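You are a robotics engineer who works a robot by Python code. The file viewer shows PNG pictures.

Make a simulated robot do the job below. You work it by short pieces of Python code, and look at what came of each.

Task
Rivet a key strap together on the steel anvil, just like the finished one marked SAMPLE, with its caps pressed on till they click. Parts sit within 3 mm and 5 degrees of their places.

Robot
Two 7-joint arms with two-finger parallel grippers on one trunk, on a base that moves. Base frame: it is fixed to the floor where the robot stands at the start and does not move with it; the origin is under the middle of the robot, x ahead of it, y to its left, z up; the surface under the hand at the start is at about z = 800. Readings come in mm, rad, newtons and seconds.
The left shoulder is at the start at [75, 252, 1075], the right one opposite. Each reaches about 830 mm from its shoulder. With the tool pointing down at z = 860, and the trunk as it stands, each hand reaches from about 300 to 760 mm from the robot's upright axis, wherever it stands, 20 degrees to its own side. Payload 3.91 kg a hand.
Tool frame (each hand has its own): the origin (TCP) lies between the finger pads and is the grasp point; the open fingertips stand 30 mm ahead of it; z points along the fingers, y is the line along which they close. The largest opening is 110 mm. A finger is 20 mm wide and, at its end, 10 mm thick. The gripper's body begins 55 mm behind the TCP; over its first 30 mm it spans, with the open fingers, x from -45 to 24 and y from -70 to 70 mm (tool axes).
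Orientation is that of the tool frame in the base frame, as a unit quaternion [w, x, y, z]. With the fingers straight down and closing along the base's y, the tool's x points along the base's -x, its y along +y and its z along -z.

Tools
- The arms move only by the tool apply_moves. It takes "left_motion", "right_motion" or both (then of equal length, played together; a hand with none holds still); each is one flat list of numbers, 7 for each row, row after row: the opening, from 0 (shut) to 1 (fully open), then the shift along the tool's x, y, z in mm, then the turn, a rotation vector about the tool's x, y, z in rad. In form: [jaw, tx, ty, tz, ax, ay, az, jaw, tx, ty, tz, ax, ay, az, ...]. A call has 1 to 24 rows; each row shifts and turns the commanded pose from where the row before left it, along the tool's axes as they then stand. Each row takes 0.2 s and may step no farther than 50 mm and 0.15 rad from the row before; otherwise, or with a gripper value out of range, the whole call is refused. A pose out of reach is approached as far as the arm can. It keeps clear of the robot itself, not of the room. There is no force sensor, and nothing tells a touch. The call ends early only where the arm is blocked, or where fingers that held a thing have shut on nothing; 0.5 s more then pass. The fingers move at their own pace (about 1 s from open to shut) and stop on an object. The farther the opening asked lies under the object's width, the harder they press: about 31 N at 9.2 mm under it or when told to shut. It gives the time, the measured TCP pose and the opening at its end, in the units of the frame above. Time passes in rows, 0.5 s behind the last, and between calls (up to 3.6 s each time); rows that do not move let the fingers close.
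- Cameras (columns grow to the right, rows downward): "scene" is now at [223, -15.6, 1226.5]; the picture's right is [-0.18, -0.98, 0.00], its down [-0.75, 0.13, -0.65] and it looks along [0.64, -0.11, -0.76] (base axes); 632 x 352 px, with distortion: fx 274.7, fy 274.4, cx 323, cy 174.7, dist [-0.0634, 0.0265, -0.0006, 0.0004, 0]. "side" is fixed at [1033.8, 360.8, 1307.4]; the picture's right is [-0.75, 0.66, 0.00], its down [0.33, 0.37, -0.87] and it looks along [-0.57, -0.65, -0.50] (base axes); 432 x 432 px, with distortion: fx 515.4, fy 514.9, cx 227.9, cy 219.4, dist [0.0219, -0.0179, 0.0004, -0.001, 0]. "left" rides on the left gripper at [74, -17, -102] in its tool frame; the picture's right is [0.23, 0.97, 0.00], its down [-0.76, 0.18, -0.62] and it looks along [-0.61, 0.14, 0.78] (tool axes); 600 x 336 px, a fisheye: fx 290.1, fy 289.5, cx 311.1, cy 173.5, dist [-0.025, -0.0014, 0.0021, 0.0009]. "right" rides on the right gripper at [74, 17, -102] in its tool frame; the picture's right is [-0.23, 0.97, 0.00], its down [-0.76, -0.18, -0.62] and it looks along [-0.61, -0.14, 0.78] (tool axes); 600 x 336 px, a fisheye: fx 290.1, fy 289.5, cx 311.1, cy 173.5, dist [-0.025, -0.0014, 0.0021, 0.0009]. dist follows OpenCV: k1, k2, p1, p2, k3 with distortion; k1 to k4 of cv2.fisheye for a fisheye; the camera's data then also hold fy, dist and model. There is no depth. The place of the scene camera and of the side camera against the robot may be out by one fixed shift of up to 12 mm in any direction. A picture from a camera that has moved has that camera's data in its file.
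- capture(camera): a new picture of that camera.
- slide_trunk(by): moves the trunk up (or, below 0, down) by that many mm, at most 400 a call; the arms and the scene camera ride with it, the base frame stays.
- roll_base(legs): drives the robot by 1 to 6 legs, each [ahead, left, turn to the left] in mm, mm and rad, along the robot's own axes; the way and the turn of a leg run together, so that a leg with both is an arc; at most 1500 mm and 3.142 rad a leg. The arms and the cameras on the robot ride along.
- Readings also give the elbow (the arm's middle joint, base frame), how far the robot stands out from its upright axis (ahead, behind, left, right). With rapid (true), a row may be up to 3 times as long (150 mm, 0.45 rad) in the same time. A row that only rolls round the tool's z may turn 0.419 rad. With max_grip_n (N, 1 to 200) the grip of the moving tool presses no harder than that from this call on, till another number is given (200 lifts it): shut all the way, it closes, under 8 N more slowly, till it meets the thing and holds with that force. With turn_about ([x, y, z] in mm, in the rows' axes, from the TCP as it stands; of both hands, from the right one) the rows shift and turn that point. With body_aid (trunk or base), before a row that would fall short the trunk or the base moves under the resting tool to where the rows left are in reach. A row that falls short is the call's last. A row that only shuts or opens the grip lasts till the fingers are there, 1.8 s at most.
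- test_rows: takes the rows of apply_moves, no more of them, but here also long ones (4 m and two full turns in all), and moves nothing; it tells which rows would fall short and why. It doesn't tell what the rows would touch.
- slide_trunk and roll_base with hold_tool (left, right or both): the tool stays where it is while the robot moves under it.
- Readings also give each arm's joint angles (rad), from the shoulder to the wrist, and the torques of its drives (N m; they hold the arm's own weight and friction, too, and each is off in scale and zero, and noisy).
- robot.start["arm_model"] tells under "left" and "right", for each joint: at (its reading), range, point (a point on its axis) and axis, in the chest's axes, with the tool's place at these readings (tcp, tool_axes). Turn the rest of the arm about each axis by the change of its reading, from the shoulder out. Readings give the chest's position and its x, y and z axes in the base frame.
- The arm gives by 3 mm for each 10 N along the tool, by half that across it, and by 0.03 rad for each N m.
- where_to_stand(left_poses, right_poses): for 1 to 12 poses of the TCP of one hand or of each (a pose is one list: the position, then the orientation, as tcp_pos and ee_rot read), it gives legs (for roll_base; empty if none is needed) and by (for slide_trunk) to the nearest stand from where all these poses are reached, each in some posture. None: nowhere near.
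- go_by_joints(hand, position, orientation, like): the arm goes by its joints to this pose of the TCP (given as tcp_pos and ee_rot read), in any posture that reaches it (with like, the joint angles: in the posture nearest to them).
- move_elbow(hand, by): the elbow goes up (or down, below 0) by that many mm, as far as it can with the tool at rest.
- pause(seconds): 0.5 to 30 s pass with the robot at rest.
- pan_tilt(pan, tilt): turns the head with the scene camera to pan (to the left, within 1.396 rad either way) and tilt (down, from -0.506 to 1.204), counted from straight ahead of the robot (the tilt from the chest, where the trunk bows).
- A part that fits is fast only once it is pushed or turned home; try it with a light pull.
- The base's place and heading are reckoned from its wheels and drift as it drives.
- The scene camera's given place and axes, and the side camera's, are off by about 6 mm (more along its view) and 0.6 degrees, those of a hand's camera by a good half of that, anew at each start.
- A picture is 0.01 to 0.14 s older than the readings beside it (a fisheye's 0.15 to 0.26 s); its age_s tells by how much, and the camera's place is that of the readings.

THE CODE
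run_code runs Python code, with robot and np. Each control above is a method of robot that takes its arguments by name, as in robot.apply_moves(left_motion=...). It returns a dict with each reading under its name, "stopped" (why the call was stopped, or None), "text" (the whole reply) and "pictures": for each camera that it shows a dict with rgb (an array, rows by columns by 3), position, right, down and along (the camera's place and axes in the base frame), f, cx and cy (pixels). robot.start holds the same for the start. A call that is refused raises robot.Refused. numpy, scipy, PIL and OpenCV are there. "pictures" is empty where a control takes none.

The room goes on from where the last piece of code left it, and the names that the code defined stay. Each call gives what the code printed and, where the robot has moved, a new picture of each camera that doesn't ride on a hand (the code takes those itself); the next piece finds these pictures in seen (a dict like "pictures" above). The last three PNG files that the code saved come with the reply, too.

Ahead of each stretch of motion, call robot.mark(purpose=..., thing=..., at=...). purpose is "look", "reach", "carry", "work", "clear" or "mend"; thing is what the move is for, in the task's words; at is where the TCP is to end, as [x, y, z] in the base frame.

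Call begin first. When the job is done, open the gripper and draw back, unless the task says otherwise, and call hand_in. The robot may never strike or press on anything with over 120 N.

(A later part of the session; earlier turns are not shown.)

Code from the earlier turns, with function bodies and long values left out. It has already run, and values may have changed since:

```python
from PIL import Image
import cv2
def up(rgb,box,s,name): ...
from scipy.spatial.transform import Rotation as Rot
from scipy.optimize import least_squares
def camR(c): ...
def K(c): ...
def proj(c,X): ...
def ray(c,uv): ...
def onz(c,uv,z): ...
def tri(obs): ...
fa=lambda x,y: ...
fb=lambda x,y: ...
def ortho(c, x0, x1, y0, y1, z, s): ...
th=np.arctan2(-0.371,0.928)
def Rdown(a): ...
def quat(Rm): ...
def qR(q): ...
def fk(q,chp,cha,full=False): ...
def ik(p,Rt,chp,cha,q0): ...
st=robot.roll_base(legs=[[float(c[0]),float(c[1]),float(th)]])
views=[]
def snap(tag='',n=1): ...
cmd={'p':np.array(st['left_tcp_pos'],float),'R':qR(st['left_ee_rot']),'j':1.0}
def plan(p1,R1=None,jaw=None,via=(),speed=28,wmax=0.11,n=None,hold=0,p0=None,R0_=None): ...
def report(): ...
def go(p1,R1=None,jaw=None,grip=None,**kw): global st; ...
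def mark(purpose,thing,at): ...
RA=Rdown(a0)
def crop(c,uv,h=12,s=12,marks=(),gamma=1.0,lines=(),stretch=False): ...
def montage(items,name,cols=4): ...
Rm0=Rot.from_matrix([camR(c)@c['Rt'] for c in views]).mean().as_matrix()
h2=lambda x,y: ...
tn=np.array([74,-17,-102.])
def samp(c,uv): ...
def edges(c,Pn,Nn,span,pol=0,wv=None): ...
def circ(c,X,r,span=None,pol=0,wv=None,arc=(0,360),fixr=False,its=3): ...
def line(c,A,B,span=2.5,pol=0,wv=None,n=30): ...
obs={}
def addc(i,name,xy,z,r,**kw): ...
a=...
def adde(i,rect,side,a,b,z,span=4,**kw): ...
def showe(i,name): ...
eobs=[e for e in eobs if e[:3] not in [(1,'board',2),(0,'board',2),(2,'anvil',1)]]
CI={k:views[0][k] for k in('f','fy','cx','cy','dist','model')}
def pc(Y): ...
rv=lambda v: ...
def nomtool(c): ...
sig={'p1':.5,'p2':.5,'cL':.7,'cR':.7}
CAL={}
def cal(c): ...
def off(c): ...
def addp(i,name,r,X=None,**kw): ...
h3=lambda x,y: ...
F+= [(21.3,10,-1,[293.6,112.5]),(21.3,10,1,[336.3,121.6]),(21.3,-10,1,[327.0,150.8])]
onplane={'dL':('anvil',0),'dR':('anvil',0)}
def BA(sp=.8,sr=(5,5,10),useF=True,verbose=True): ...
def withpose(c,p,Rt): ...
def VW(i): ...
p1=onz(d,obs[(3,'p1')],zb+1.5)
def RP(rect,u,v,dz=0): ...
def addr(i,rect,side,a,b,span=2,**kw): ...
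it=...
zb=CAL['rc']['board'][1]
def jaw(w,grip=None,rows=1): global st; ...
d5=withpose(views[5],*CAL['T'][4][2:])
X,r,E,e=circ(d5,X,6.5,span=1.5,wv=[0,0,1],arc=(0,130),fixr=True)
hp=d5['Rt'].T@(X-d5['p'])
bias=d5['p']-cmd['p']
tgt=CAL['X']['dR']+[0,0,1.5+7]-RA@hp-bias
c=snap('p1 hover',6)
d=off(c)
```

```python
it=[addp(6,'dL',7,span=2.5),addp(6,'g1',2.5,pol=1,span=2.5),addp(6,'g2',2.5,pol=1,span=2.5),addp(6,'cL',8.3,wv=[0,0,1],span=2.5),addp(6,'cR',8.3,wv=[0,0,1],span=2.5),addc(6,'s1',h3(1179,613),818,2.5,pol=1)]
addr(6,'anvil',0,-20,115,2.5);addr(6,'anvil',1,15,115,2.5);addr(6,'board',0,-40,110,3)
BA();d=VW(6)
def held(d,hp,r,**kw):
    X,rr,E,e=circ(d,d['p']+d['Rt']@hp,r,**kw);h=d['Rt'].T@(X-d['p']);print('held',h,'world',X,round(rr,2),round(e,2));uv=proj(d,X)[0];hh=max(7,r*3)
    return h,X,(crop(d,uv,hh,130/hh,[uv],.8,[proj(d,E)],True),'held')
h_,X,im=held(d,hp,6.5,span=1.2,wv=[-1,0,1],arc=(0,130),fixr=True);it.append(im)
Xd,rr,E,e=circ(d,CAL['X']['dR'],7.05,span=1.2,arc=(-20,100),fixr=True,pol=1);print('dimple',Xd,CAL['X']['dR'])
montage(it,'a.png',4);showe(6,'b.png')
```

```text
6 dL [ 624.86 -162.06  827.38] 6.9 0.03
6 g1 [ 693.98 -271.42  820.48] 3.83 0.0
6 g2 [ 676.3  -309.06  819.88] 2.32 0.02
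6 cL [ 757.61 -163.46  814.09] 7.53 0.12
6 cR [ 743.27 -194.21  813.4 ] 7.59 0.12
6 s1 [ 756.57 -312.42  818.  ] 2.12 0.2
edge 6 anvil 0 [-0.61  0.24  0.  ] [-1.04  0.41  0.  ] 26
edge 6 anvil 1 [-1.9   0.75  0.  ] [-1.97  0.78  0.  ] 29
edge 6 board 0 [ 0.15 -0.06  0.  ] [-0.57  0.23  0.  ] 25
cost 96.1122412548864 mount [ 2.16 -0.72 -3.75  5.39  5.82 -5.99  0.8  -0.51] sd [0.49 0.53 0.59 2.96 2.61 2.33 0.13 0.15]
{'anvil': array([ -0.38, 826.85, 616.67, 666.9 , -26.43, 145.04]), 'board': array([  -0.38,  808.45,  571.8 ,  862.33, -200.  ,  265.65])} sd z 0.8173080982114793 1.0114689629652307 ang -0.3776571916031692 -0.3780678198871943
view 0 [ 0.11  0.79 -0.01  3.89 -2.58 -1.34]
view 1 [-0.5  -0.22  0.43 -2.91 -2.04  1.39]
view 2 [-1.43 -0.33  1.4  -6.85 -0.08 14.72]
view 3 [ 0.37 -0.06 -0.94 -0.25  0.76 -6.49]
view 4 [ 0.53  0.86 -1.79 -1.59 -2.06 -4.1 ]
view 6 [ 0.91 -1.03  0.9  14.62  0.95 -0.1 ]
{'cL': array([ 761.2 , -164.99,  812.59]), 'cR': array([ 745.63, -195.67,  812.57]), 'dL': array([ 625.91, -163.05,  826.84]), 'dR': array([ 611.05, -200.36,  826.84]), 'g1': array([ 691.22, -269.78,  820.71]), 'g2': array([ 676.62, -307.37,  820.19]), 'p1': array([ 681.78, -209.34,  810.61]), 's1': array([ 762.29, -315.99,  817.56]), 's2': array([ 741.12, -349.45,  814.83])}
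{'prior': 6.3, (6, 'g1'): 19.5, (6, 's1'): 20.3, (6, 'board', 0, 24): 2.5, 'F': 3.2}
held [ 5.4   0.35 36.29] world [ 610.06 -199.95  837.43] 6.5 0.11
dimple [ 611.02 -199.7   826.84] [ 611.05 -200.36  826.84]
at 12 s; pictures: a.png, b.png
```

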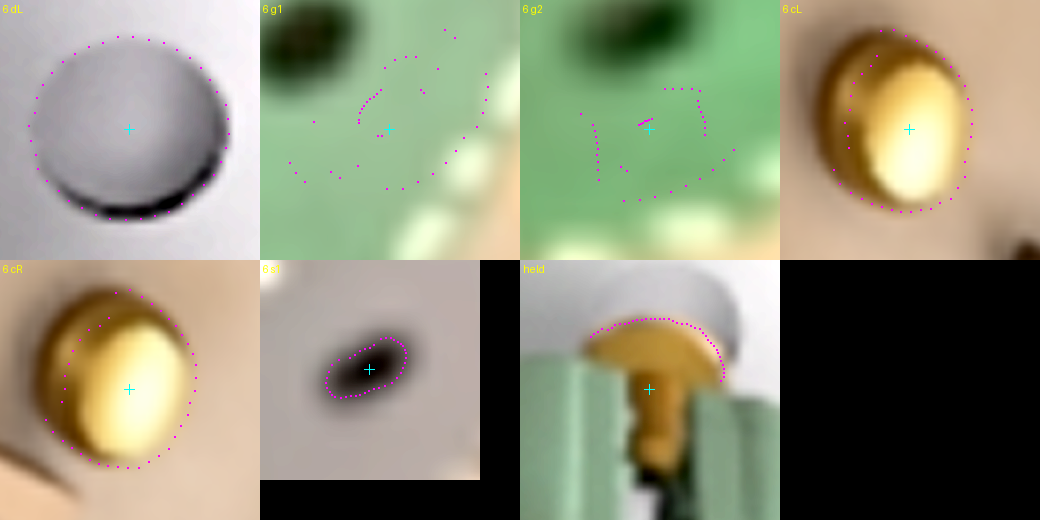

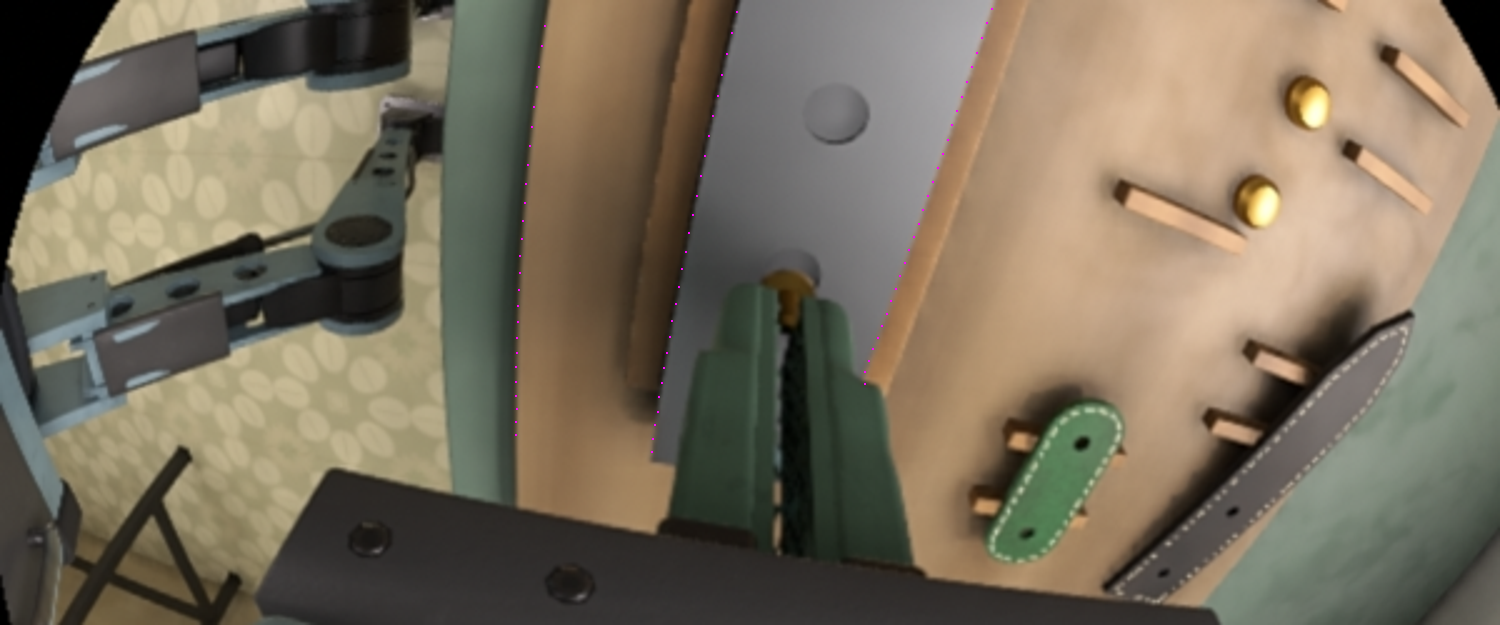

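```python
def blob(c,uv,search=4,rad=5,s1=1.5):
    g=c['rgb'].astype(np.float32).mean(2);dog=cv2.GaussianBlur(g,(0,0),s1)
    u,v=np.round(uv).astype(int);W=dog[max(v-search,0):v+search+1,u-search:u+search+1];k=np.unravel_index(W.argmin(),W.shape);p=np.array([u-search+k[1],max(v-search,0)+k[0]],float)
    t=np.arange(-rad,rad+.01,.25);DX,DY=np.meshgrid(t,t);rr=np.hypot(DX,DY)
    from scipy.ndimage import label
    for i in range(3):
        I=samp(c,np.stack([p[0]+DX,p[1]+DY],-1)).mean(2);bg=np.median(I[(rr>rad-1)&(rr<=rad)]);mn=I[rr<2].min()
        w=np.clip((bg-I)/(bg-mn)-.3,0,.35)*(rr<=rad);lb,_=label(w>0);w=w*(lb==lb[len(t)//2,len(t)//2]);p=p+[(w*DX).sum()/w.sum(),(w*DY).sum()/w.sum()]
    return p
def addb(i,name,uv=None,**kw):
    c=VW(i);u0=proj(c,CAL['X'][name])[0] if uv is None else np.array(uv,float)
    if not(6<u0[0]<594 and 5<u0[1]<245): print(name,'out');return Image.new('RGB',(192,192)),name
    p=blob(c,u0,**kw);obs[(i,name)]=p;return crop(c,p,8,12,[p],.8,stretch=True),f'{i} {name} {np.round(p-u0,1)}'
g25=lambda x,y:((x+.5)/2.5-.5,(y+.5)/2.5-.5)
for k in [(6,'cL'),(6,'cR')]:obs.pop(k)
it=[addb(6,'g1',g25(1082,443)),addb(6,'g2',g25(1027,533)),addb(6,'s1',g25(1232,511)),addb(6,'s2',g25(1163,573))]
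for (i,n),uv in list(obs.items()):
    if n in('g1','g2','s1','s2') and i<6: it.append(addb(i,n,uv,search=1,rad=4))
it+=[addb(6,'r1',g25(1121,192),rad=7),addb(6,'r2',g25(1352,152),rad=6),addb(6,'r3',g25(1390,57),rad=6)]
it+=[addb(4,'r2',g25(1217,136),rad=7),addb(4,'r3',g25(1269,8),rad=6),addb(3,'r2',h2(*h3(1084,156)),rad=6),addb(3,'r3',h2(*h3(1137,15)),rad=5)]
sig.update(r1=.4,r2=.4,r3=.4)
addr(6,'anvil',2,617.5,623,2.5)
montage(it,'a.png',7);BA();d=VW(6)
h_,X,im=held(d,hp,6.5,span=1.2,wv=[-1,0,1],arc=(0,130),fixr=True)
Xd,rr,E,e=circ(d,CAL['X']['dR'],7.05,span=1.2,arc=(-20,100),fixr=True,pol=1);print('dimple',Xd,CAL['X']['dR'],d['Rt'][:,2]*1000)
```

```text
r3 out
r3 out
edge 6 anvil 2 [0.94 2.38 0.  ] [1.16 2.93 0.  ] 30
cost 47.045113098983045 mount [ 2.59 -1.02 -3.48  3.76  2.5  -6.88  0.81 -0.51] sd [0.48 0.52 0.59 2.9  2.52 2.32 0.13 0.15]
{'anvil': array([ -0.38, 826.33, 616.74, 667.27, -27.18, 144.4 ]), 'board': array([  -0.38,  807.75,  571.79,  863.01, -200.  ,  264.37])} sd z 0.8076174839462077 0.9939986059982783 ang -0.3766701894844374 -0.3757948687379278
view 0 [-0.03  0.68 -0.18  2.84 -0.16  0.08]
view 1 [-0.41 -0.28  0.2  -0.66 -0.35  2.36]
view 2 [-1.38 -0.46  1.13 -2.51 -0.86 17.06]
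view 3 [ 0.57 -0.23 -1.24  3.4   1.28 -4.7 ]
view 4 [ 0.66  0.68 -2.29  0.02 -0.5  -1.98]
view 6 [ 0.59 -0.4   2.39 -2.36 -1.91 -2.51]
{'cL': array([ 761.14, -164.94,  812.26]), 'cR': array([ 745.67, -195.63,  812.25]), 'dL': array([ 625.84, -163.36,  826.31]), 'dR': array([ 611.07, -200.66,  826.34]), 'g1': array([ 691.6 , -270.03,  819.5 ]), 'g2': array([ 676.98, -307.61,  819.3 ]), 'p1': array([ 681.89, -209.37,  810.31]), 'r2': array([ 781.82, -178.23,  810.79]), 's1': array([ 762.61, -315.48,  817.82]), 's2': array([ 741.84, -349.63,  814.28])}
{'prior': 6.1, 'F': 3.4}
held [ 5.42  0.32 36.29] world [ 609.83 -199.9   838.83] 6.5 0.11
dimple [ 610.83 -200.76  826.34] [ 611.07 -200.66  826.34] [    2.1     -1.59 -1000.  ]
at 12 s; pictures: a.png
```

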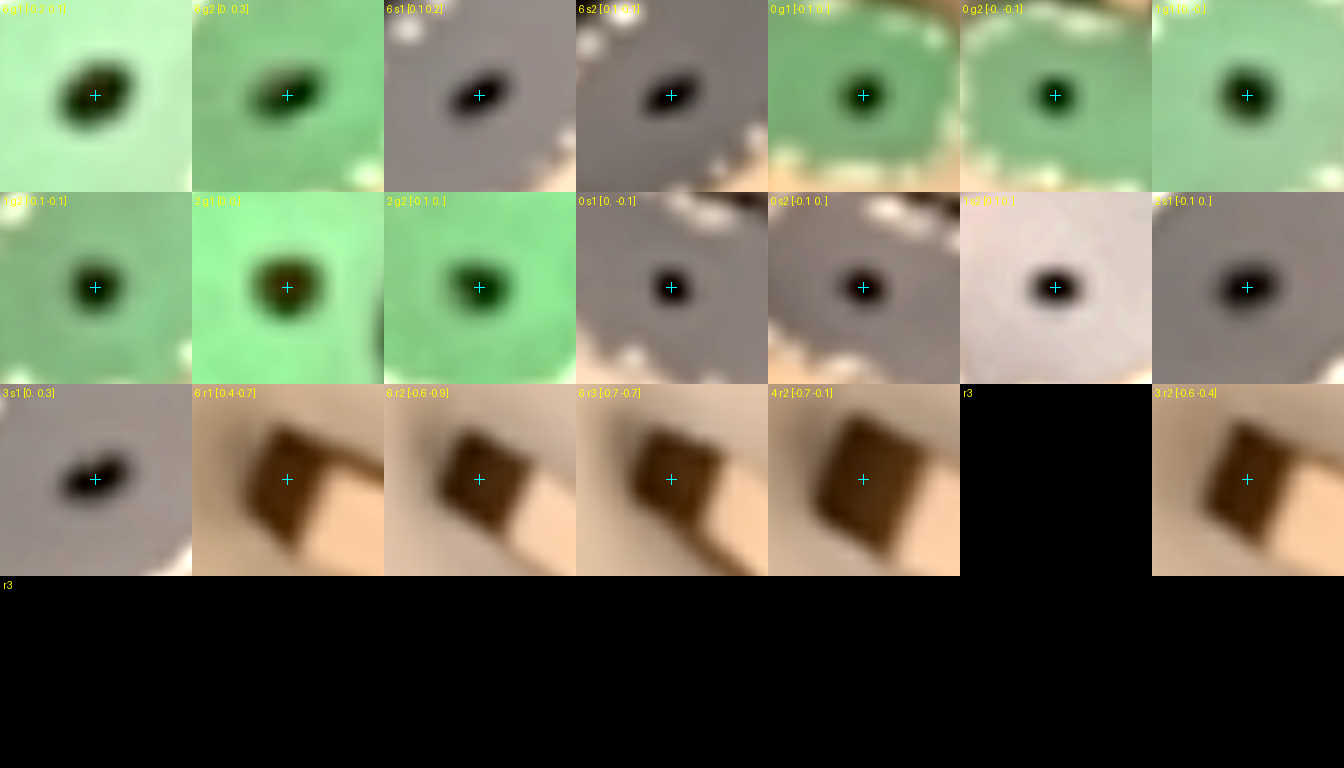

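```python
c=snap('p1 hover b',6);off(c)
for n in('g1','g2','s1','r1'):print(n,blob(c,obs[(6,n)],rad=7 if n=='r1' else 5)-obs[(6,n)])
print(c['age_s'],views[6]['age_s'])
print(blob(views[5],obs[(4,'r2')],rad=7)-obs[(4,'r2')])
print([blob(x,obs[(2,'s1')],rad=4)-obs[(2,'s1')] for x in a]) if isinstance(a,list) else print(type(a))
```

```text
view 7 p1 hover b [ 607.2 -205.5  873.3] [ 618.4 -129.4  974.8] 3.6
tool [ 606.85 -204.36  872.74] tool-cmd [-2.41  3.11 -0.86] tip-cmd [-2.4   3.13 -0.86] rot [ 0.78 -0.2   1.54]
  fk-cmd [-0.79  2.01 -1.03] [-1.96 -2.66  2.41]
g1 [ 0.01 -0.  ]
g2 [-0.01  0.  ]
s1 [-0.    0.01]
r1 [0.   0.01]
0.217 0.217
[ 0.08 -0.03]
<class 'tuple'>
at 12 s; pictures: none, as the robot has not moved
```

```python
go(cmd['p']+[1.2,-0.8,-8.8],n=4)
c=snap('p1 low',6);off(c);i=len(views)-1
def locate(i,sp=1.5,sr=(6,6,10)):
    c=views[i];p0,R0=nomtool(c);ks=[n for (j,n) in obs if j==i and n in CAL['X']];es=[(e,ray(CI,e[3])) for e in eobs if e[0]==i]
    def f(x,split=False):
        d=withpose({},p0+x[:3],rv(x[3:]/1000)@R0);C=d['position'];Rc=np.array([d['right'],d['down'],d['along']]);r={'prior':x/([sp]*3+list(sr))}
        for n in ks:
            z=(pc(Rc@(CAL['X'][n]-C))[0]-obs[(i,n)])/sig.get(n,.2);r[n]=z if split else np.sign(z)*np.sqrt(np.log1p((z/3)**2))*3
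        for k,(e,dd) in enumerate(es):
            q=CAL['rc'][e[1]];n=np.array([np.cos(q[0]),np.sin(q[0]),0])
            if e[2]>1:n=np.array([-n[1],n[0],0])
            a=q[2+e[2]]-C@n;b=q[1]-C[2];N=(n*b-np.array([0,0,a]))/np.hypot(a,b);z=dd@(Rc@N)*290
            r[(e[1],e[2],k)]=np.sign(z)*np.sqrt(np.log1p((z/.7)**2))*.7/(.3*np.sqrt(len(z)/3))
        return r if split else np.concatenate(list(r.values()))
    s=least_squares(f,np.zeros(6));d=withpose({},p0+s.x[:3],rv(s.x[3:]/1000)@R0)
    CAL['T'][i]=(d['position'],np.array([d['right'],d['down'],d['along']]),d['p'],d['Rt'])
    print('loc',i,s.x,{k:round(float(np.linalg.norm(v)),1) for k,v in f(s.x,True).items()})
    print('  p',d['p'],'p-cmd',d['p']-cmd['p'],'rot',1000*Rot.from_matrix(d['Rt']@cmd['R'].T).as_rotvec());return VW(i)
for n in('r1','r3'):CAL['X'][n]=onz(VW(6),obs[(6,n)],CAL['X']['r2'][2]);onplane[n]=('board',3,.5)
it=[addp(i,'dL',7,span=2.5)]+[addb(i,n) for n in('g1','g2','s1','s2')]+[addb(i,n,rad=7) for n in('r1','r2','r3')]
locate(i);addr(i,'anvil',0,-20,110,1.5);addr(i,'anvil',1,25,110,1.5);addr(i,'board',0,-40,110,2);d=locate(i)
h_,X,im=held(d,hp,6.5,span=1.2,wv=[-1,0,1],arc=(0,130),fixr=True);print(X-CAL['X']['dR'])
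montage(it+[im],'a.png',5);up(c['rgb'],(280,85,350,140),14,'b.png')
```

```text
t 12.9 stopped None tcp [ 608.9 -207.6  863.8] meas-cmd [-1.56  0.67 -1.  ] rot err mrad [-2.78  0.53  0.5 ] w 3.6
   q [2.063, 0.642, -1.571, 2.002, 1.513, -1.557, -0.211] tau [16.62, 0.37, 7.06, -0.45, 0.04, -0.23, 0.19] chest [193.0, -184.5, 1085.1] elbow [631.0, 100.4, 1060.6]
view 8 p1 low [ 608.9 -207.6  863.8] [ 619.2 -130.9  965.1] 3.6
tool [ 607.8  -206.34  863.38] tool-cmd [-2.66  1.93 -1.42] tip-cmd [-2.6   1.81 -1.42] rot [-3.97 -1.89  1.22]
  fk-cmd [-0.88  0.83 -1.25] [-2.24 -2.16  0.91]
8 dL [ 624.6  -163.88  826.31] 7.04 0.04
loc 8 [ 1.13  0.41 -0.5   1.29 -0.35 -2.59] {'prior': 0.9, 'dL': 0.2, 'g1': 0.5, 'g2': 0.6, 's1': 0.3, 's2': 0.3, 'r1': 0.5, 'r2': 0.2, 'r3': 0.5}
  p [ 608.93 -205.93  862.88] p-cmd [-1.53  2.34 -1.91] rot [-2.68 -2.23 -1.38]
edge 8 anvil 0 [ 0.12 -0.05  0.  ] [ 0.13 -0.05  0.  ] 27
edge 8 anvil 1 [ 0. -0.  0.] [ 0.07 -0.03  0.  ] 30
edge 8 board 0 [ 0.24 -0.1   0.  ] [ 0.34 -0.13  0.  ] 25
loc 8 [ 1.11  0.5  -0.15  2.06  1.04 -2.65] {'prior': 0.9, 'dL': 0.8, 'g1': 0.4, 'g2': 1.0, 's1': 0.4, 's2': 0.3, 'r1': 0.6, 'r2': 0.2, 'r3': 0.2, ('anvil', 0, 0): 1.4, ('anvil', 1, 1): 0.7, ('board', 0, 2): 0.9}
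  p [ 608.9  -205.84  863.23] p-cmd [-1.55  2.44 -1.57] rot [-1.91 -0.84 -1.43]
held [ 5.34  0.31 36.29] world [ 611.21 -201.07  826.93] 6.5 0.07
[ 0.14 -0.41  0.6 ]
at 13 s; pictures: scene, side, a.png, b.png
```

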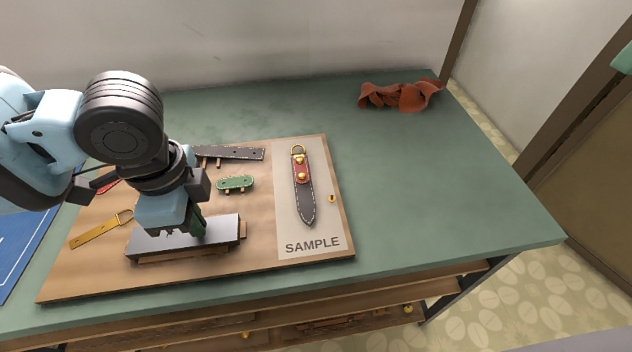

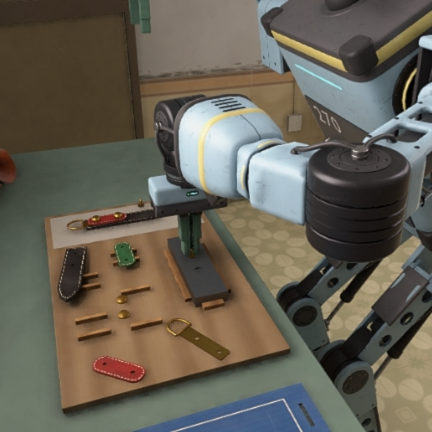

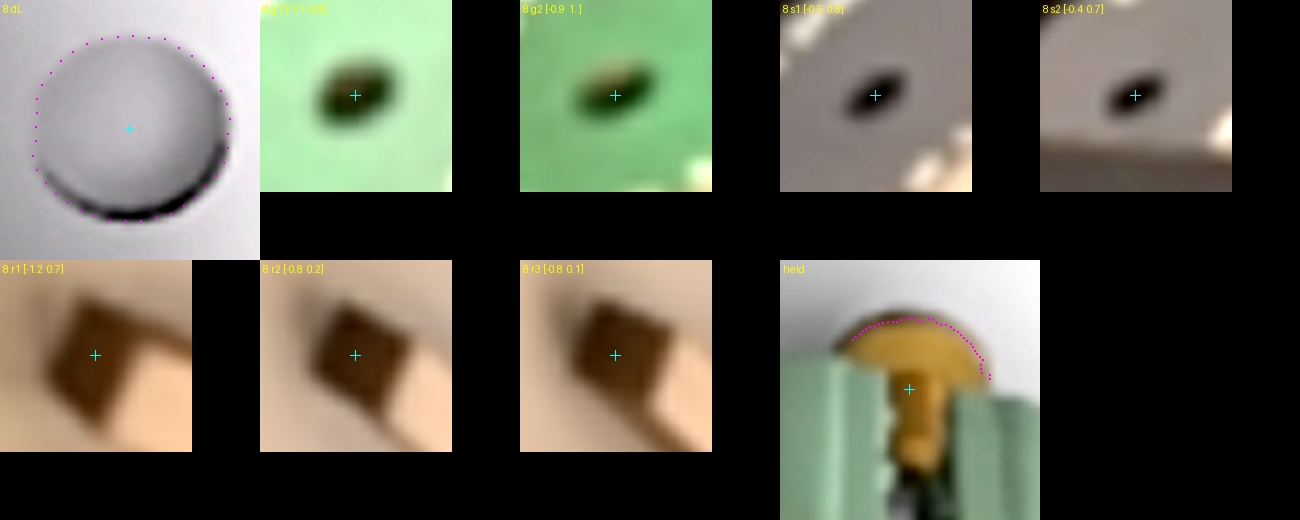

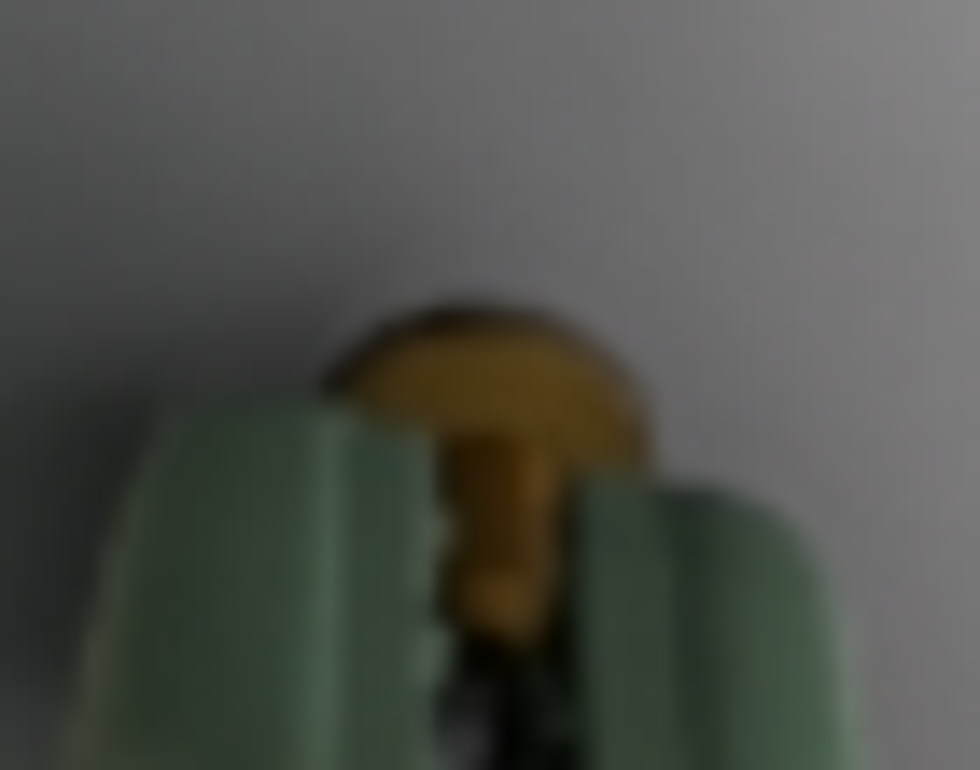

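```python
def rest(tag,n=6):
    global st
    st=robot.pause(seconds=0.5);report();c=snap(tag,n);return len(views)-1
def locA(i,dl=True,lm=('g1','g2','s1','s2'),e0=(-20,110),e1=(25,110),show='a.png'):
    it=([addp(i,'dL',7,span=2.5)] if dl else [])+[addb(i,n) for n in lm]+[addb(i,n,rad=7) for n in('r1','r2','r3')]
    locate(i);addr(i,'anvil',0,*e0,1.5);addr(i,'anvil',1,*e1,1.5);addr(i,'board',0,e0[0]-15,e0[1],2);d=locate(i)
    if show:montage(it,show,5)
    return d
i=rest('p1 low b');d=locA(i,show=None)
h_,X,im=held(d,hp,6.5,span=1.2,wv=[-1,0,1],arc=(0,130),fixr=True);print(X-CAL['X']['dR'])
up(d['rgb'],(280,85,350,140),14,'b.png')
```

```text
t 13.4 stopped None tcp [ 608.8 -207.6  863.9] meas-cmd [-1.66  0.67 -0.9 ] rot err mrad [-2.78  0.53  0.5 ] w 3.6
   q [2.063, 0.642, -1.571, 2.002, 1.513, -1.557, -0.211] tau [17.05, 0.74, 6.81, -0.39, 0.14, -0.33, 0.18] chest [193.0, -184.5, 1085.2] elbow [631.0, 100.4, 1060.6]
view 9 p1 low b [ 608.8 -207.6  863.9] [ 619.2 -130.9  965.2] 3.6
9 dL [ 624.72 -164.12  826.31] 7.09 0.04
loc 9 [ 1.07  0.35 -1.72  1.38 -0.18 -2.24] {'prior': 1.4, 'dL': 0.2, 'g1': 0.3, 'g2': 0.4, 's1': 0.4, 's2': 0.3, 'r1': 0.5, 'r2': 0.4, 'r3': 0.4}
  p [ 608.86 -205.98  861.74] p-cmd [-1.6   2.3  -3.05] rot [-2.41 -1.98 -1.11]
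edge 9 anvil 0 [ 0.13 -0.05  0.  ] [ 0.04 -0.01  0.  ] 27
edge 9 anvil 1 [-0.01  0.    0.  ] [ 0.07 -0.03  0.  ] 30
edge 9 board 0 [ 0.09 -0.04  0.  ] [ 0.28 -0.11  0.  ] 25
loc 9 [ 1.06  0.4  -1.51  1.85  0.68 -2.26] {'prior': 1.3, 'dL': 0.6, 'g1': 0.4, 'g2': 0.7, 's1': 0.4, 's2': 0.3, 'r1': 0.5, 'r2': 0.5, 'r3': 0.3, ('anvil', 0, 0): 1.1, ('anvil', 1, 1): 0.9, ('board', 0, 2): 0.9}
  p [ 608.84 -205.92  861.96] p-cmd [-1.62  2.35 -2.84] rot [-1.94 -1.13 -1.12]
held [ 5.14  0.36 36.29] world [ 611.13 -201.35  825.66] 6.5 0.08
[ 0.05 -0.69 -0.68]
at 13 s; pictures: scene, side, b.png
```

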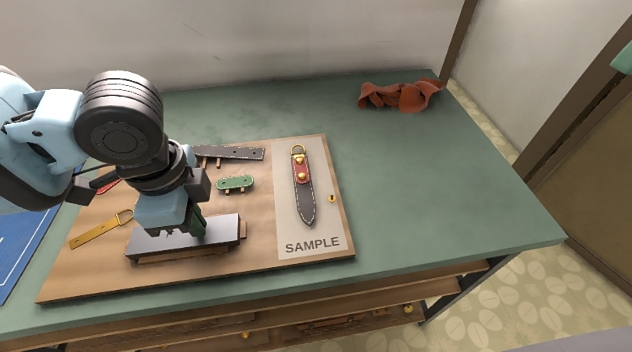

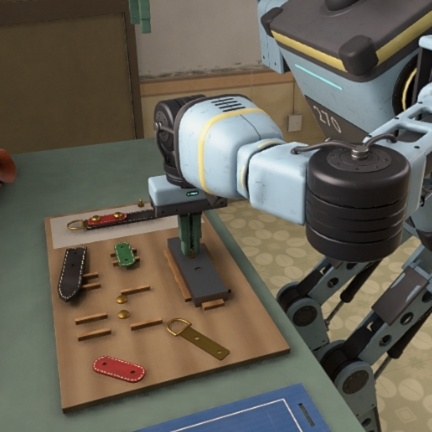

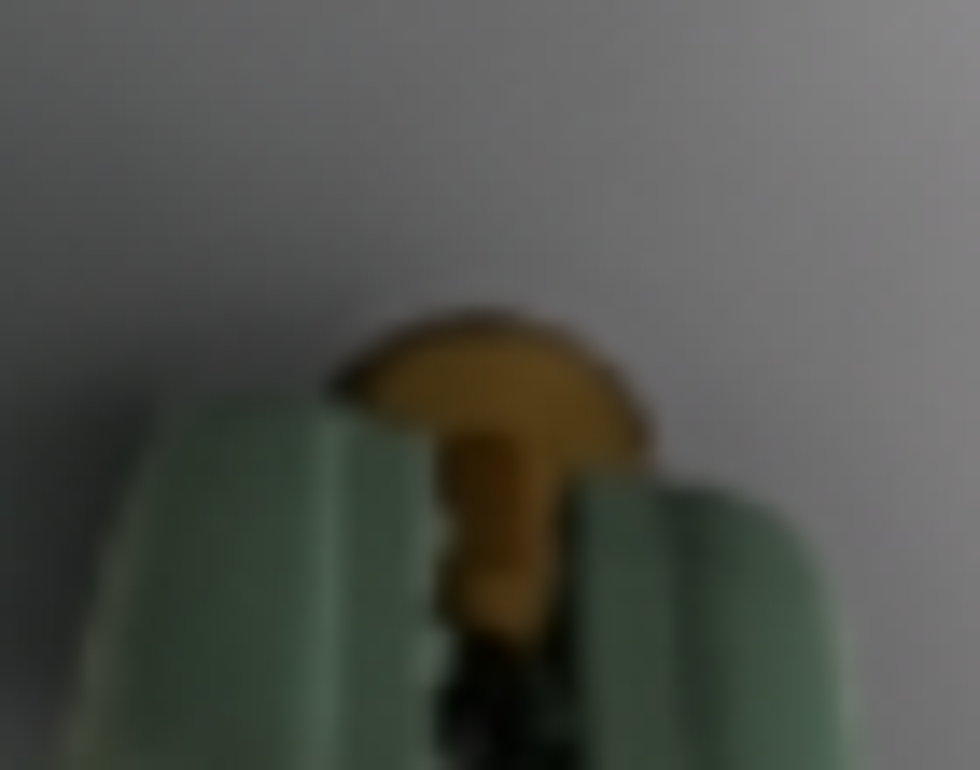

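```python
loose={0:3,1:4,2:3,6:4,8:3}
import types
def BA(sp=.6,sr=(3,3,3),verbose=True,use=None):
    vs=sorted({k[0] for k in obs}|{e[0] for e in eobs})
    if use is not None: vs=[v for v in vs if use(v)]
    ob={k:v for k,v in obs.items() if k[0] in vs};eo=[e for e in eobs if e[0] in vs]
    names=sorted({n for _,n in ob if sum(k[1]==n for k in ob)>1 or n in onplane})
    X0=np.array([CAL['X'][n] if n in CAL['X'] else [onz(cal(views[i]),uv,815) for (i,m),uv in ob.items() if m==n][-1] for n in names])
    x0=np.r_[2.5,-1,-3.5,4,2.5,-7,.8,-.5,np.zeros(6*len(vs)),np.ravel(X0),[th,827,617,667,-25,146],[th,809,572,863,-200,267]]
    er=[ray(CI,e[3]) for e in eo];NT={i:nomtool(views[i]) for i in vs};lw=np.array([loose.get(i,1) for i in vs])[:,None]
    ok=[k for k in ob if k[1] in names];oi=np.array([vs.index(k[0]) for k in ok]);on=np.array([names.index(k[1]) for k in ok]);ouv=np.array([ob[k] for k in ok]);osg=np.array([sig.get(k[1],.2) for k in ok])
    Fa=np.array([[w,xx,sg,*uv] for w,xx,sg,uv in F])
    def un(x):
        Rm=Rm0@rv(x[3:6]/1000).T;tm=tn+x[:3];T={};D=x[8:8+6*len(vs)].reshape(-1,6);RR=rv(D[:,3:]/1000)
        for k,i in enumerate(vs):
            p=NT[i][0]+D[k,:3];Rt=RR[k]@NT[i][1];T[i]=(p+Rt@tm,Rm@Rt.T,p,Rt)
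        o=8+6*len(vs);return Rm,tm,T,dict(zip(names,x[o:o+3*len(names)].reshape(-1,3))),{'anvil':x[-12:-6],'board':x[-6:]}
    def f(x,split=False):
        Rm,tm,T,X,rc=un(x);r={};XA=np.array([X[n] for n in names])
        r['prior']=np.r_[x[:3]/3,x[3:6]/7,(x[6]-.7)/.5,(x[7]+.5)/.3,(x[-2]+200)/50,(x[8:8+6*len(vs)].reshape(-1,6)/([sp]*3+list(sr))/lw).ravel(),(XA-X0).ravel()/30]
        r['plane']=np.array([(X[n][2]-rc[v[0]][1]-v[1])/(v[2] if len(v)>2 else .1) for n,v in onplane.items() if n in X])
        C=np.array([T[i][0] for i in vs])[oi];Rc=np.array([T[i][1] for i in vs])[oi]
        z=(pc(np.einsum('nij,nj->ni',Rc,XA[on]-C))-ouv)/osg[:,None]
        if split: r.update(zip(ok,z))
        else: r['pts']=(np.sign(z)*np.sqrt(np.log1p((z/2.5)**2))*2.5).ravel()
        for k,(e,d) in enumerate(zip(eo,er)):
            C,Rc=T[e[0]][:2];q=rc[e[1]];n=np.array([np.cos(q[0]),np.sin(q[0]),0])
            if e[2]>1:n=np.array([-n[1],n[0],0])
            a=q[2+e[2]]-C@n;b=q[1]-C[2];N=(n*b-np.array([0,0,a]))/np.hypot(a,b);z=d@(Rc@N)*290
            r[(e[0],e[1],e[2],k)]=np.sign(z)*np.sqrt(np.log1p((z/.5)**2))*.5/(.3*np.sqrt(len(z)/3))
        Y=np.c_[Fa[:,1]*(1+x[7]/10),Fa[:,2]*(Fa[:,0]/2+x[6]),30+0*Fa[:,0]]
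        r['F']=((pc((Y-tm)@Rm.T)-Fa[:,3:])/np.c_[.45+0*Fa[:,0],np.where(Fa[:,1]>0,.35,1.2)]).ravel()
        return r if split else np.concatenate(list(r.values()))
    s=least_squares(f,x0,x_scale='jac',max_nfev=30);Rm,tm,T,X,rc=un(s.x);sd=np.sqrt(np.diag(np.linalg.pinv(s.jac.T@s.jac)))
    CAL.update(Rm=Rm,tm=tm,T=T,X=X,rc=rc)
    print('cost',s.cost,'mount',s.x[:8],'sd',sd[:8]);print({k:v for k,v in rc.items()},'sd z',sd[-11],sd[-5],'ang',s.x[-12],s.x[-6])
    if verbose:
        for k,i in enumerate(vs):print('view',i,s.x[8+6*k:14+6*k])
        print({k:v for k,v in X.items() if k[0]!='_'})
        print({k:round(float(np.sqrt((v**2).sum())),1) for k,v in f(s.x,True).items() if (v**2).sum()>6})
BA()
zb=CAL['rc']['board'][1];za=CAL['rc']['anvil'][1]
print('flange bottom below anvil top',za-(VW(9)['p'][2]-(VW(4)['p'][2]-zb)))
montage([(crop(VW(j),obs[(j,n)],18,16,stretch=True),n) for j,n in[(4,'dR'),(4,'dL')]],'a.png',2)
```

```text
cost 41.58676076880251 mount [ 2.56 -0.69 -3.68  5.71  3.39 -5.9   0.82 -0.5 ] sd [0.48 0.57 0.6  3.21 2.53 2.4  0.13 0.15]
{'anvil': array([ -0.38, 828.35, 616.47, 666.88, -27.95, 142.99]), 'board': array([  -0.37,  809.95,  571.69,  861.95, -200.  ,  262.45])} sd z 0.904728097635469 1.1000166837154872 ang -0.37562669860834 -0.3747060906585567
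view 0 [-0.25  1.13  0.3   3.24 -2.83  1.44]
view 1 [-0.94 -0.44  1.16 -1.65 -2.94  4.28]
view 2 [-2.24 -0.72  2.48 -3.95 -2.92 19.33]
view 3 [-0.17 -0.41  0.1   0.54  0.99 -1.88]
view 4 [-0.08  0.39 -0.92 -0.37 -0.54  0.13]
view 6 [ 0.08 -0.76  3.96 -3.39 -2.87 -0.47]
view 8 [ 0.57  0.13  1.38  0.88 -0.2  -0.56]
view 9 [ 0.52  0.04  0.02  0.57 -0.57 -0.15]
{'cL': array([ 760.32, -165.04,  813.74]), 'cR': array([ 744.83, -195.66,  813.96]), 'dL': array([ 625.27, -163.57,  828.32]), 'dR': array([ 610.61, -200.78,  828.35]), 'g1': array([ 690.95, -269.88,  821.51]), 'g2': array([ 676.38, -307.33,  821.43]), 'p1': array([ 681.2 , -209.39,  812.25]), 'r1': array([ 699.32, -192.27,  812.95]), 'r2': array([ 780.41, -178.03,  813.2 ]), 'r3': array([ 793.29, -146.69,  812.95]), 's1': array([ 761.91, -315.14,  819.73]), 's2': array([ 741.24, -349.26,  816.17])}
{'prior': 4.7, 'F': 3.2}
flange bottom below anvil top 2.077378741296343
at 13 s; pictures: a.png
```

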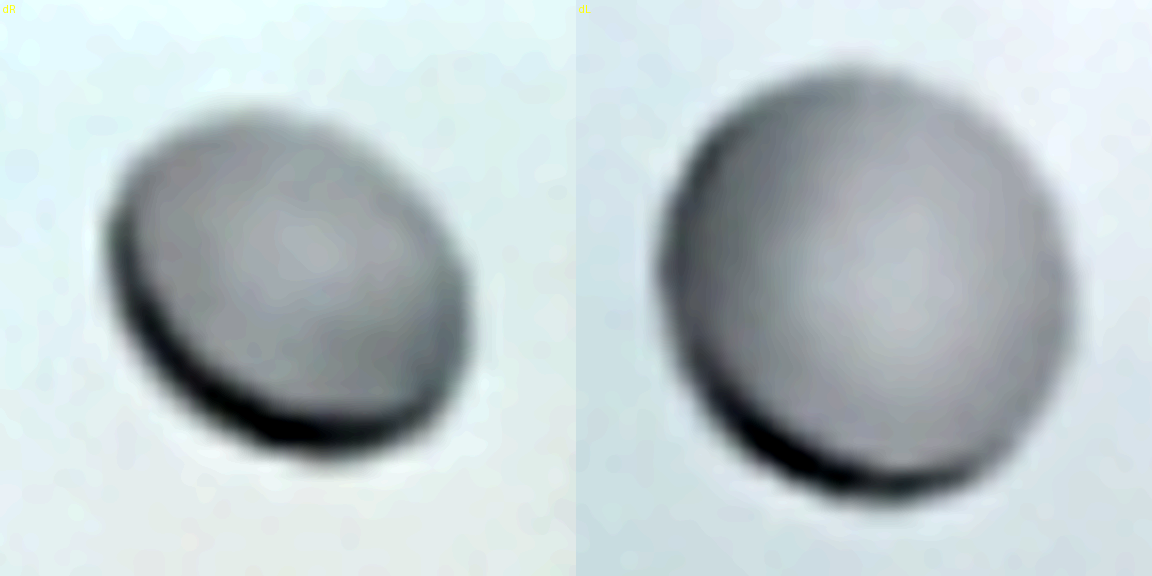

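```python
mark('clear','rivet post',cmd['p']+[0,0,30])
jaw(20)
i=rest('p1 released');d=locA(i,show=None);iA=i
up(d['rgb'],(280,85,350,145),14,'b.png')
p2=onz(VW(0),obs[(0,'p2')],812);print(p2)
```

```text
t 14.0 stopped None tcp [ 608.9 -207.6  863.9] meas-cmd [-1.56  0.67 -0.9 ] rot err mrad [-2.78  0.53  0.5 ] w 19.9
   q [2.063, 0.642, -1.571, 2.002, 1.513, -1.557, -0.211] tau [17.19, 0.79, 6.8, -0.33, 0.1, -0.34, 0.15] chest [193.0, -184.5, 1085.2] elbow [631.0, 100.4, 1060.6]
t 14.5 stopped None tcp [ 608.8 -207.6  863.9] meas-cmd [-1.66  0.67 -0.9 ] rot err mrad [-2.78  0.53  0.5 ] w 19.9
   q [2.063, 0.642, -1.571, 2.002, 1.513, -1.557, -0.211] tau [16.67, 0.69, 6.95, -0.37, 0.13, -0.33, 0.18] chest [193.0, -184.5, 1085.2] elbow [631.0, 100.4, 1060.6]
view 10 p1 released [ 608.8 -207.6  863.9] [ 619.2 -130.9  965.2] 19.9
10 dL [ 624.72 -163.6   828.32] 6.99 0.04
loc 10 [ 0.5   0.05  0.05  0.52 -0.84 -0.28] {'prior': 0.4, 'dL': 0.1, 'g1': 0.3, 'g2': 0.1, 's1': 0.2, 's2': 0.5, 'r1': 0.2, 'r2': 0.2, 'r3': 0.2}
  p [ 608.3  -206.28  863.52] p-cmd [-2.16  2.   -1.28] rot [-3.31 -2.7   0.91]
edge 10 anvil 0 [ 0.15 -0.06  0.  ] [ 0. -0.  0.] 26
edge 10 anvil 1 [ 0.01 -0.    0.  ] [-0.01  0.01  0.  ] 30
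edge 10 board 0 [ 0.04 -0.02  0.  ] [ 0.09 -0.04  0.  ] 25
loc 10 [ 0.5   0.06  0.14  0.78 -0.5  -0.25] {'prior': 0.4, 'dL': 0.2, 'g1': 0.4, 'g2': 0.2, 's1': 0.2, 's2': 0.5, 'r1': 0.2, 'r2': 0.2, 'r3': 0.2, ('anvil', 0, 0): 2.3, ('anvil', 1, 1): 1.9, ('board', 0, 2): 0.9}
  p [ 608.29 -206.26  863.6 ] p-cmd [-2.16  2.01 -1.19] rot [-3.05 -2.36  0.94]
[ 563.71 -426.03  812.  ]
at 15 s; pictures: scene, side, b.png
```

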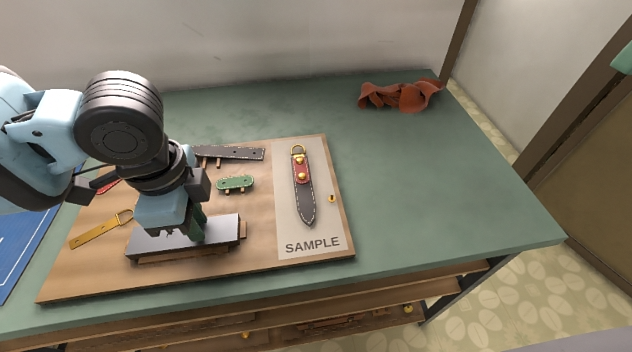

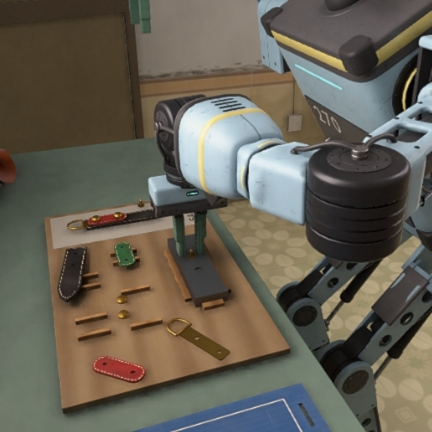

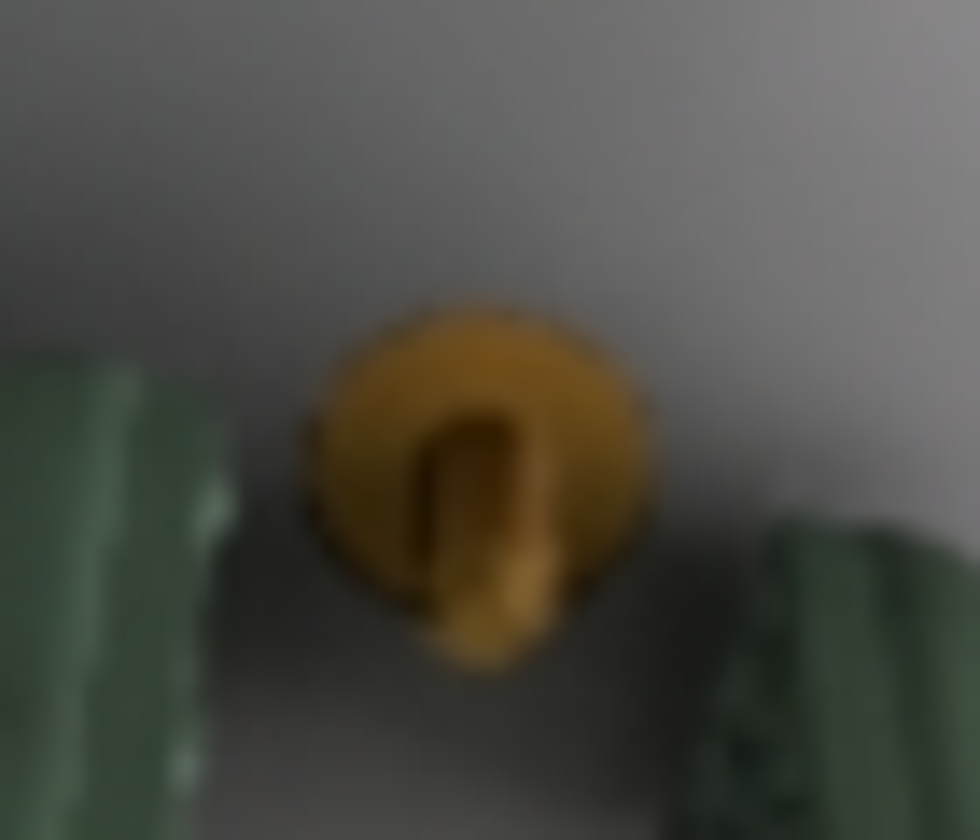

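```python
Xp,rr,E,e=circ(d,CAL['X']['dR'],6.5,span=1.2,wv=[-1,0,1],arc=(-60,190));print(Xp-CAL['X']['dR'],rr);postR=Xp
bias=np.array([-1.5,1.8,-1.0])
tgt=np.r_[p2[:2],866]-RA[:,0]*5.5-bias
mark('reach','second rivet post',tgt-[0,0,18])
go(tgt,via=[cmd['p']+[0,0,45],tgt+[0,0,35]],speed=35)
i=rest('p2 above');d=VW(i);off(views[i]);up(d['rgb'],(100,0,550,230),3,'a.png')
```

```text
[0.05 0.17 0.  ] 6.5494880903152035
t 17.4 stopped None tcp [ 561.7 -433.1  866.2] meas-cmd [-1.46 -0.16 -0.8 ] rot err mrad [-2.78  0.53  0.5 ] w 19.9
   q [2.093, -0.058, -1.588, 1.326, 1.545, -1.548, -0.187] tau [18.74, 0.97, 6.22, 0.06, 0.01, -0.19, 0.15] chest [194.3, -184.7, 1084.1] elbow [591.3, -124.6, 1066.3]
t 17.9 stopped None tcp [ 561.7 -433.   866.2] meas-cmd [-1.46 -0.06 -0.8 ] rot err mrad [-2.78  0.53  0.5 ] w 19.9
   q [2.093, -0.058, -1.588, 1.328, 1.545, -1.546, -0.187] tau [19.12, 0.62, 6.6, -0.5, 0.13, -0.32, 0.18] chest [194.3, -184.7, 1084.1] elbow [591.3, -124.6, 1066.3]
view 11 p2 above [ 561.7 -433.   866.2] [ 572.2 -357.1  968.5] 19.9
tool [ 560.89 -432.43  866.68] tool-cmd [-2.28  0.51 -0.32] tip-cmd [-2.18  0.43 -0.32] rot [-2.9  -3.12  0.71]
  fk-cmd [-1.33  0.2   1.45] [-4.02 -3.25 -1.28]
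at 18 s; pictures: scene, side, a.png
```

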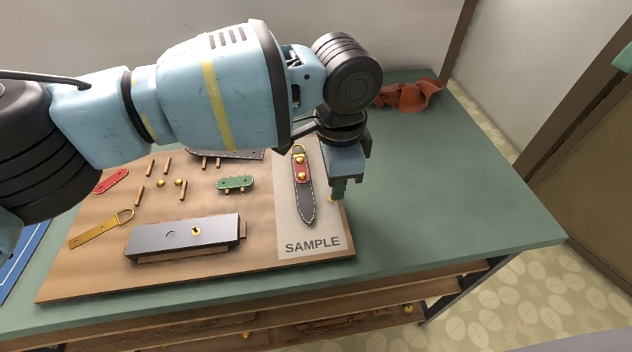

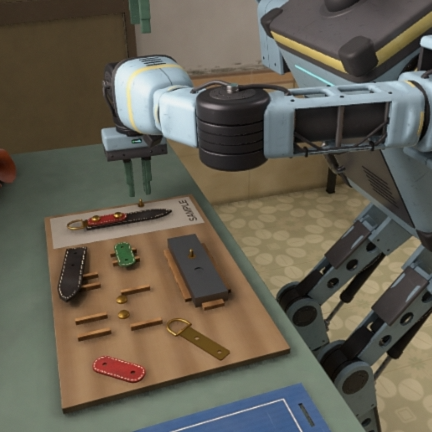

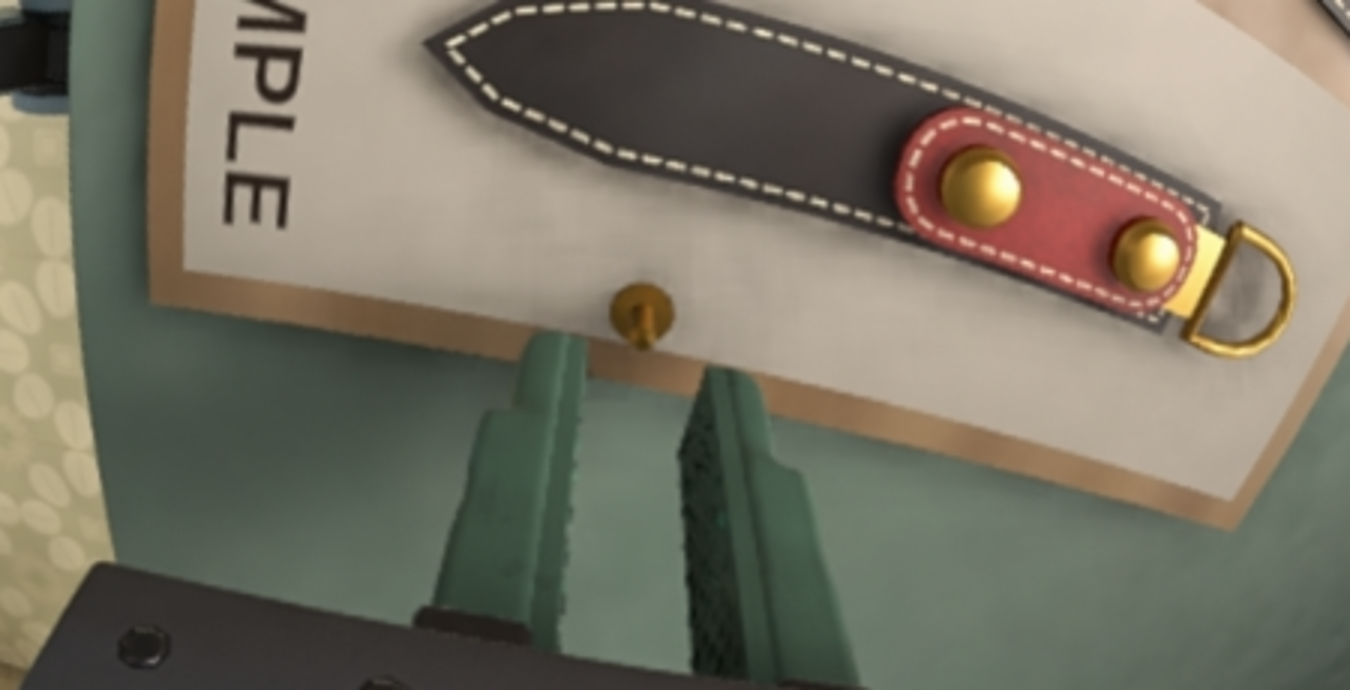

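```python
iS=i
X,rr,E,e=circ(d,onz(d,h2(*h3(641,314)),811.7),6.5,span=2,wv=[0,0,1],arc=(-60,190));print(X,rr,e,d['Rt'].T@(X-d['p']))
for a_,b_ in[(h3(155,10),h3(149,295)),(h3(1345,340),h3(1240,520))]:
    A,B,E=line(d,onz(d,h2(*a_),810),onz(d,h2(*b_),810),3);q=CAL['rc']['board'][0];print(A@[np.cos(q),np.sin(q),0],B@[np.cos(q),np.sin(q),0])
p2=X
go(cmd['p']+X-(d['p']+d['Rt']@[5.6,0,36.0]),jaw=14,n=4)
i=rest('p2 around');d=VW(i);off(views[i])
h_,X,im=held(d,d['Rt'].T@(p2-d['p']),6.5,span=2,wv=[0,0,1],arc=(-20,160));montage([im],'a.png',1)
```

```text
[ 563.07 -427.48  811.7 ] 6.621515043163991 0.057099156167218904 [ 5.49 -0.02 54.97]
571.4534628566424 571.4448329146994
862.7578306374693 862.8030985221878
t 18.9 stopped None tcp [ 562.8 -431.   848. ] meas-cmd [-0.36  2.09 -0.03] rot err mrad [-2.78  0.53  0.5 ] w 13.5
   q [2.059, -0.056, -1.606, 1.325, 1.518, -1.524, -0.188] tau [19.06, 0.19, 6.84, -0.08, 0.09, -0.26, 0.19] chest [194.4, -184.7, 1084.1] elbow [591.0, -123.3, 1051.0]
t 19.4 stopped None tcp [ 562.8 -431.   848.1] meas-cmd [-0.36  2.09  0.07] rot err mrad [-2.78  0.53  0.5 ] w 13.5
   q [2.059, -0.056, -1.606, 1.325, 1.518, -1.524, -0.188] tau [19.54, 0.38, 6.53, -0.36, 0.12, -0.31, 0.19] chest [194.3, -184.7, 1084.1] elbow [591.0, -123.3, 1051.0]
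view 12 p2 around [ 562.8 -431.   848.1] [ 572.3 -355.2  949.3] 13.5
tool [ 560.91 -430.5   847.47] tool-cmd [-2.25  2.59 -0.56] tip-cmd [-2.18  2.52 -0.55] rot [-2.63 -2.34  0.77]
  fk-cmd [-0.76  1.78  0.44] [-1.73 -1.68  0.97]
held [ 4.55 -0.1  35.76] world [ 562.59 -426.33  811.7 ] 6.42 0.07
at 19 s; pictures: scene, side, a.png
```

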